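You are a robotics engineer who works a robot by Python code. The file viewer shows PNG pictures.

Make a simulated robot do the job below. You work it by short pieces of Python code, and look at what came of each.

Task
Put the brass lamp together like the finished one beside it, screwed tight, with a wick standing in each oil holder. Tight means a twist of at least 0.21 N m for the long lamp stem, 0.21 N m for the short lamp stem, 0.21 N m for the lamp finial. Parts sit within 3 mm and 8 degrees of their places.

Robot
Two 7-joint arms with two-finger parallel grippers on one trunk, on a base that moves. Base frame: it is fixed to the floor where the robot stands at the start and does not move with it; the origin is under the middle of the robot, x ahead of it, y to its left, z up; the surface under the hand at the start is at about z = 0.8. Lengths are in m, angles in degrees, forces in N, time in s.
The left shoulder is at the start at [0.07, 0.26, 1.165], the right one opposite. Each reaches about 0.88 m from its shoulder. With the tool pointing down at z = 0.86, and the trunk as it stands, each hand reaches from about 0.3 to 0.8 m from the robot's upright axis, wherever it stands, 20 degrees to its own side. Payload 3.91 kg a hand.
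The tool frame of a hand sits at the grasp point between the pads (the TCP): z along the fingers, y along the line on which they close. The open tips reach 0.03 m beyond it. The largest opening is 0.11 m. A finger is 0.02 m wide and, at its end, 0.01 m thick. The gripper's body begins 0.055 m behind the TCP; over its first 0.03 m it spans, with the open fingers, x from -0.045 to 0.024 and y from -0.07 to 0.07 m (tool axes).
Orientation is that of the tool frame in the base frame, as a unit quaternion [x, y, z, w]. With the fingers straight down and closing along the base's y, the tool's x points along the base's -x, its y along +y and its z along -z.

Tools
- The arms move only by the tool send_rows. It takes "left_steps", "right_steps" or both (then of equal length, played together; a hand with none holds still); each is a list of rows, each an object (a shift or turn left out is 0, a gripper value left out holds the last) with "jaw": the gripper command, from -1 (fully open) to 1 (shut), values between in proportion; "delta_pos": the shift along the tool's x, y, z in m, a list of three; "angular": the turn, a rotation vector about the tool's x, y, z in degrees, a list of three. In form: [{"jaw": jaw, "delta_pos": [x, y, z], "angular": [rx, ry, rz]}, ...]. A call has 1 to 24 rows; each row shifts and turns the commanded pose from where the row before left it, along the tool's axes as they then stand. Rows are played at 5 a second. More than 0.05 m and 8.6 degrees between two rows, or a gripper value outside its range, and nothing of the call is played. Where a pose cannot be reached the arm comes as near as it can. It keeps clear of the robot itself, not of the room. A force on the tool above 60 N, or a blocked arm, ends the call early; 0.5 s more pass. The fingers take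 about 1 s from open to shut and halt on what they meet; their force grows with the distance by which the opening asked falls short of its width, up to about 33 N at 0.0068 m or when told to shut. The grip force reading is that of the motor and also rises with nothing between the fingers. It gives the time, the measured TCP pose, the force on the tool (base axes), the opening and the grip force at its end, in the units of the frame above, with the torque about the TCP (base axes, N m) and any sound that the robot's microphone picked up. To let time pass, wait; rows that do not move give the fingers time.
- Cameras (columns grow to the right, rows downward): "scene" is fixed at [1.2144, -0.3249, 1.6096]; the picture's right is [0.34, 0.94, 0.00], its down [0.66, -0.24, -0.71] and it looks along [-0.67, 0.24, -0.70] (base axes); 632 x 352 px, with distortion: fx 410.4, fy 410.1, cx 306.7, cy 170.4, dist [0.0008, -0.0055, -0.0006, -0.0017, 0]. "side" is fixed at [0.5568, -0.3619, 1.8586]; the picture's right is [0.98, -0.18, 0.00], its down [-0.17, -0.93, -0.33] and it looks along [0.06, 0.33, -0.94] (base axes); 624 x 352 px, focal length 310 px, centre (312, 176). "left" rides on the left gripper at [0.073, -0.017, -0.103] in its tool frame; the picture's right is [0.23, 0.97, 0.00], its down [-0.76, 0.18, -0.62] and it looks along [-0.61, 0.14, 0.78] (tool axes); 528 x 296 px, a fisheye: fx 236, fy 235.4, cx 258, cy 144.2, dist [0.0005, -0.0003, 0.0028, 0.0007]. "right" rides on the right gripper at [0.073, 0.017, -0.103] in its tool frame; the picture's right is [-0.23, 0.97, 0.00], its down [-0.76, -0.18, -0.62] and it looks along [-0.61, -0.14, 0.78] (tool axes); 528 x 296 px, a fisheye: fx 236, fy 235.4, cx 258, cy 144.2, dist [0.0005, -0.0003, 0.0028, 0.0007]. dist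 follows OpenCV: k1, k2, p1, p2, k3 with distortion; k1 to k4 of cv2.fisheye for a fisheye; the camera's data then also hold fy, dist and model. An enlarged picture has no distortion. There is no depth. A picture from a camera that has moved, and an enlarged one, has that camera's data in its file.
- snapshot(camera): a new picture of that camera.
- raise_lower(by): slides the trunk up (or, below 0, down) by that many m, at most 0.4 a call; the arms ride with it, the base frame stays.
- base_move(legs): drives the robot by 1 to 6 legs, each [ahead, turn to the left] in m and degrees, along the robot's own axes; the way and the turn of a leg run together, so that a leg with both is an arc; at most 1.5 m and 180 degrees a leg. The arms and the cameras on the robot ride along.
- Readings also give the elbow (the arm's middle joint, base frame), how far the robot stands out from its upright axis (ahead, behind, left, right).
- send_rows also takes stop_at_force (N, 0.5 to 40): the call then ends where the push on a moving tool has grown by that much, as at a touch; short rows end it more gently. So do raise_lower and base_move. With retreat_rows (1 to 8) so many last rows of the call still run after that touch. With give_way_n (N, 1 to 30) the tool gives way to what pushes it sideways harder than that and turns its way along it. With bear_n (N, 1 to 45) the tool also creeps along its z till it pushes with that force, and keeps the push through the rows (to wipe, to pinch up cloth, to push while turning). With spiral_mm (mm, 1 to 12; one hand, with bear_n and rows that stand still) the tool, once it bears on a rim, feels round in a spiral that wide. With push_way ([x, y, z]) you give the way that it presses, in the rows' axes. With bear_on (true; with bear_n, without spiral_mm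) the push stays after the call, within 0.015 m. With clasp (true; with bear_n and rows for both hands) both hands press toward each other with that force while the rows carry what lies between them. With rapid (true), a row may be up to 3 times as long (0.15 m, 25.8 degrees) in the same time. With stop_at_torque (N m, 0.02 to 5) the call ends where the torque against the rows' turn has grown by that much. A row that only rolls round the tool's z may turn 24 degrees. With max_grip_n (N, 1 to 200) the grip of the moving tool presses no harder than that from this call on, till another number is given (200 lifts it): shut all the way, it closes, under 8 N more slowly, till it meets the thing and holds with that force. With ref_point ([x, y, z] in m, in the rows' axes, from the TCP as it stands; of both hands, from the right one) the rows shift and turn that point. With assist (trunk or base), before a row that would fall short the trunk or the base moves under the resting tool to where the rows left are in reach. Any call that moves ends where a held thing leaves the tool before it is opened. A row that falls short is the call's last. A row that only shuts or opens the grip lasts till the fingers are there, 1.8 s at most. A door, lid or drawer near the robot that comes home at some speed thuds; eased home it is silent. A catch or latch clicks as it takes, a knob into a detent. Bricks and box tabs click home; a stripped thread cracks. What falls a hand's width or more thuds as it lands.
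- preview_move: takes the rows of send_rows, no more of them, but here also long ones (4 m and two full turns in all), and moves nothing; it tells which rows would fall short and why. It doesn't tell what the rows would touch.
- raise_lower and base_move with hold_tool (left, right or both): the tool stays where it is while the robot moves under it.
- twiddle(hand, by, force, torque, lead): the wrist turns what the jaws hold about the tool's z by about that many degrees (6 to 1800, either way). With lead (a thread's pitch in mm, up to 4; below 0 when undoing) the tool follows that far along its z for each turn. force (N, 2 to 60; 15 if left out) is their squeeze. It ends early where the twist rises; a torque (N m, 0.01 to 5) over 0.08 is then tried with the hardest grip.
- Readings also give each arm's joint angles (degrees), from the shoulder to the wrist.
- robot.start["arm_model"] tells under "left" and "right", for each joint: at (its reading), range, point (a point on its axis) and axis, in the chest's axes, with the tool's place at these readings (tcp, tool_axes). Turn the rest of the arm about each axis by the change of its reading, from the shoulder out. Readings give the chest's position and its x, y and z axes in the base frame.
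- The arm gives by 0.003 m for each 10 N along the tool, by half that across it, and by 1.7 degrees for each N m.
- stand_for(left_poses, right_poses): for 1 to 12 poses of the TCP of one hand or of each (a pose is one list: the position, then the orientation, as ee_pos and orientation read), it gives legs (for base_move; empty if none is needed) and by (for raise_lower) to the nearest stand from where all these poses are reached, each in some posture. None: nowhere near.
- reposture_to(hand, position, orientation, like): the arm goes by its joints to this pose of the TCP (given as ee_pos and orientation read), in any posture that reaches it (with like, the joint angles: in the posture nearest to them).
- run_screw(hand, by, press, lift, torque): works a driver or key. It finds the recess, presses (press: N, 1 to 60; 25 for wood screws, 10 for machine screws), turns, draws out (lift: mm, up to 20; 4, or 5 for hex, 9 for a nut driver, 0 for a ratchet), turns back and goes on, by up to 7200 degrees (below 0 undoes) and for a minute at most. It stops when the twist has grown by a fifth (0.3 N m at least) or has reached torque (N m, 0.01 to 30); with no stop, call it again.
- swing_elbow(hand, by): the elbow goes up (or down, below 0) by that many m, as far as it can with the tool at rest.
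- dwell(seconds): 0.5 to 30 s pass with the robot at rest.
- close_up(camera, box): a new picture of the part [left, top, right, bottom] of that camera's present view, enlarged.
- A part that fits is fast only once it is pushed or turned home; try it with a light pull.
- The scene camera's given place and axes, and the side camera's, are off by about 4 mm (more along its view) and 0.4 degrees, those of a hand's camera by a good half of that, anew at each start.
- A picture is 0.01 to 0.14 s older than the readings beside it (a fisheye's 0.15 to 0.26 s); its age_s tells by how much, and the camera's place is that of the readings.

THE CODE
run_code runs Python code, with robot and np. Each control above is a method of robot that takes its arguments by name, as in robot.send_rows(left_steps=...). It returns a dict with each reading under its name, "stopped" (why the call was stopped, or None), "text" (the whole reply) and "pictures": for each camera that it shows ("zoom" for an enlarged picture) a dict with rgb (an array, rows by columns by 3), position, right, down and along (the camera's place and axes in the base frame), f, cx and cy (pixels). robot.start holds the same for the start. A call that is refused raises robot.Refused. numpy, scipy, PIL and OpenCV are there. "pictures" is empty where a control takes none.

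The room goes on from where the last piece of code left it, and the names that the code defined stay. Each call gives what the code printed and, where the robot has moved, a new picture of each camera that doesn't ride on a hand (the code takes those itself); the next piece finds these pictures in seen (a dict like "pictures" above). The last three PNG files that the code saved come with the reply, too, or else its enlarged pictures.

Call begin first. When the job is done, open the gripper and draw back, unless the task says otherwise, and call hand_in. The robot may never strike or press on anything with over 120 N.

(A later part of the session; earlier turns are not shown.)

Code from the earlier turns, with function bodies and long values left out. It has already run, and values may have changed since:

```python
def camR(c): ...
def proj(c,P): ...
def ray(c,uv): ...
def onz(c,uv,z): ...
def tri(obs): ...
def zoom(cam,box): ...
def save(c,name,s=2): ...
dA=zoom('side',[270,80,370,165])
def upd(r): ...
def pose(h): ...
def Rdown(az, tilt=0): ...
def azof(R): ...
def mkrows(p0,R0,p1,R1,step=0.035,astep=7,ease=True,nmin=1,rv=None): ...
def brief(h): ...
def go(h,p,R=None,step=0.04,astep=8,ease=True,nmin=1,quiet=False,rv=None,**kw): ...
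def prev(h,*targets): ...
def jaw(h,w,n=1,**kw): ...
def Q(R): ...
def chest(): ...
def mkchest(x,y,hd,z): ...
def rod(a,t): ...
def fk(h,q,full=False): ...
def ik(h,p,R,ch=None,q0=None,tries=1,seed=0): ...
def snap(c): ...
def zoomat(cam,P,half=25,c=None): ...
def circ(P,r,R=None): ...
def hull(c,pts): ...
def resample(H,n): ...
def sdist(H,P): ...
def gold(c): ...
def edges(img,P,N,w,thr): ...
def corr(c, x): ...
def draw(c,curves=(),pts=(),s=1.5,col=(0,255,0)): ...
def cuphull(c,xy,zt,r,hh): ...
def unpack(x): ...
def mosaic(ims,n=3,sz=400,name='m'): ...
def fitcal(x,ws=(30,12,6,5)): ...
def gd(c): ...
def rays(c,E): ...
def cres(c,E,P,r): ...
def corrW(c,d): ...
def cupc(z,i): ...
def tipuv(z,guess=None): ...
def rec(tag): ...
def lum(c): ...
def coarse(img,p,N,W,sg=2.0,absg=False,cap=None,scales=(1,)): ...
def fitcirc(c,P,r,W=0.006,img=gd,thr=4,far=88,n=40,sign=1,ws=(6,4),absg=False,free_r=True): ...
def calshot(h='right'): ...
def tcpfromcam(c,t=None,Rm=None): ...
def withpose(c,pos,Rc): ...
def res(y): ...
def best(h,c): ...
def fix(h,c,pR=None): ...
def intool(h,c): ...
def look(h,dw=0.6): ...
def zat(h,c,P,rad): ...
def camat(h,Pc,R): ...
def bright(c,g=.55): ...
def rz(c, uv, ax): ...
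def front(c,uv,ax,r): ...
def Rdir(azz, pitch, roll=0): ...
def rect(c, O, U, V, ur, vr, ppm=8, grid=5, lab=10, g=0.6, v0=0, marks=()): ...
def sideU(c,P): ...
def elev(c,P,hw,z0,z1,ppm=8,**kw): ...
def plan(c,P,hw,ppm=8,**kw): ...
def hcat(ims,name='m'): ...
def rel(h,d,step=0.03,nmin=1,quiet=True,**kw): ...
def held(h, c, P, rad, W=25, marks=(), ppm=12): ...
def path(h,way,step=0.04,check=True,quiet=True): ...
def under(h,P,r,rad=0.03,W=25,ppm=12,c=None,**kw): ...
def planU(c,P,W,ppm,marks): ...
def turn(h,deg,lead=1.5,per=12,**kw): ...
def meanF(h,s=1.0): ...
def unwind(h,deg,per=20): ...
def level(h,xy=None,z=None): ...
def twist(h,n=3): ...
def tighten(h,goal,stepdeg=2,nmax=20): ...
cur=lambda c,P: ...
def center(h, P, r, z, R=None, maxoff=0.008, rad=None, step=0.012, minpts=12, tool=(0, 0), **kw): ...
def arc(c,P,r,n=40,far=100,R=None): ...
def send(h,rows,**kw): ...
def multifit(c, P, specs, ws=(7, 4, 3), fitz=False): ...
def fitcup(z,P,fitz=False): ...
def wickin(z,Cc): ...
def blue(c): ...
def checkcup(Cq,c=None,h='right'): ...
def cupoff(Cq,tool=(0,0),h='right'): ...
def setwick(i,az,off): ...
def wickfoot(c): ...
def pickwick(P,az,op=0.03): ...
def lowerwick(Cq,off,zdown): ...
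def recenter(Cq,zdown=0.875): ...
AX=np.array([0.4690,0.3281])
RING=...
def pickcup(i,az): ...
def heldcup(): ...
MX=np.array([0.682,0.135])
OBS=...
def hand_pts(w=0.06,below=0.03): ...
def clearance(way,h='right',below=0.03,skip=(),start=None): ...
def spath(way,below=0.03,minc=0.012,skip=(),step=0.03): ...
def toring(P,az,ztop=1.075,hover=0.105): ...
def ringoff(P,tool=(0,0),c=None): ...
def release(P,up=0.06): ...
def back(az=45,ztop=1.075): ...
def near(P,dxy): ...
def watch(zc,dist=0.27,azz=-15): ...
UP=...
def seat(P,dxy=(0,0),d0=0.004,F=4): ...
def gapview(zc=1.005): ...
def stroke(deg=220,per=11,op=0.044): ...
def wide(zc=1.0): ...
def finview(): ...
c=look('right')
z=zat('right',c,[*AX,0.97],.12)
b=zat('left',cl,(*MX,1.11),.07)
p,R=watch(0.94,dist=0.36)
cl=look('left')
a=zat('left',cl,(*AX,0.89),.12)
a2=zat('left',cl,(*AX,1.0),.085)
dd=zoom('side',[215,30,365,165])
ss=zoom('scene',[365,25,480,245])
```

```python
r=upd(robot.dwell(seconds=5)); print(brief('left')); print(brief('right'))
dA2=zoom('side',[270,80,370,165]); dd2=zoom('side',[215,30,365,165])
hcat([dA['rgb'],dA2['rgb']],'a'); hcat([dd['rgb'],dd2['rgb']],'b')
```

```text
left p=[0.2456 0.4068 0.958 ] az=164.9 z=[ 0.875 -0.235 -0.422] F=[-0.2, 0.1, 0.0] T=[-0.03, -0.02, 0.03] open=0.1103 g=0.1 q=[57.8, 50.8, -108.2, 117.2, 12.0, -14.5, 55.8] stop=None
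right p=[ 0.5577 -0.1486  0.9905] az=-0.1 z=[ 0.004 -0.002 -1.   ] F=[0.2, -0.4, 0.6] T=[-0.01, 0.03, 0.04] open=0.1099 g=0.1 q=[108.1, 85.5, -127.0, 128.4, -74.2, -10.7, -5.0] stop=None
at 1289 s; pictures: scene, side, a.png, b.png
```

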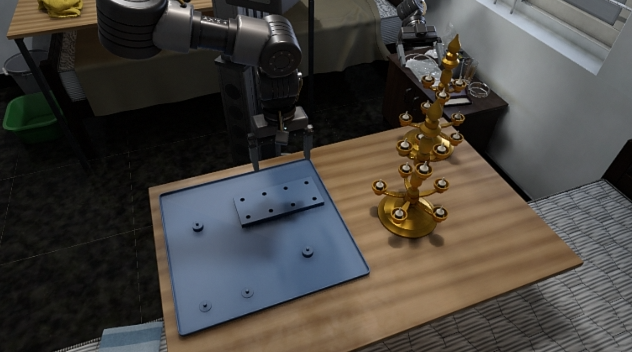

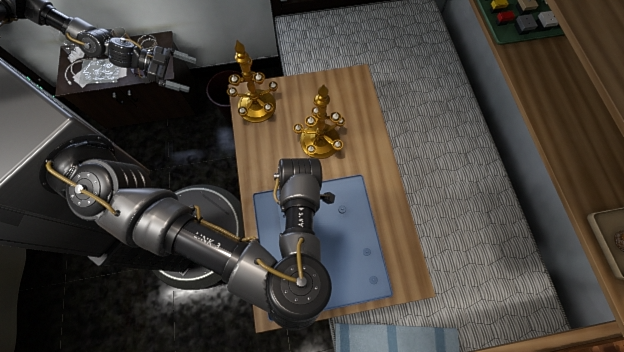

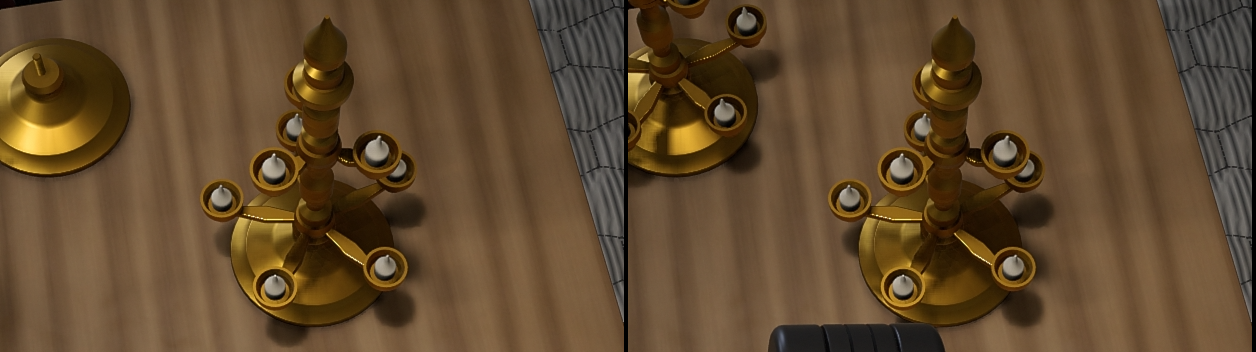

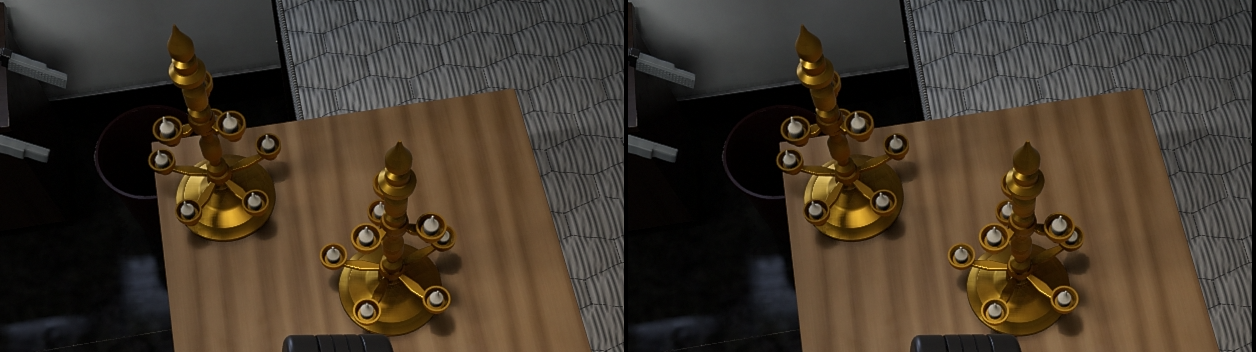

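Request:
hand_in()

```text
Handed in.
```

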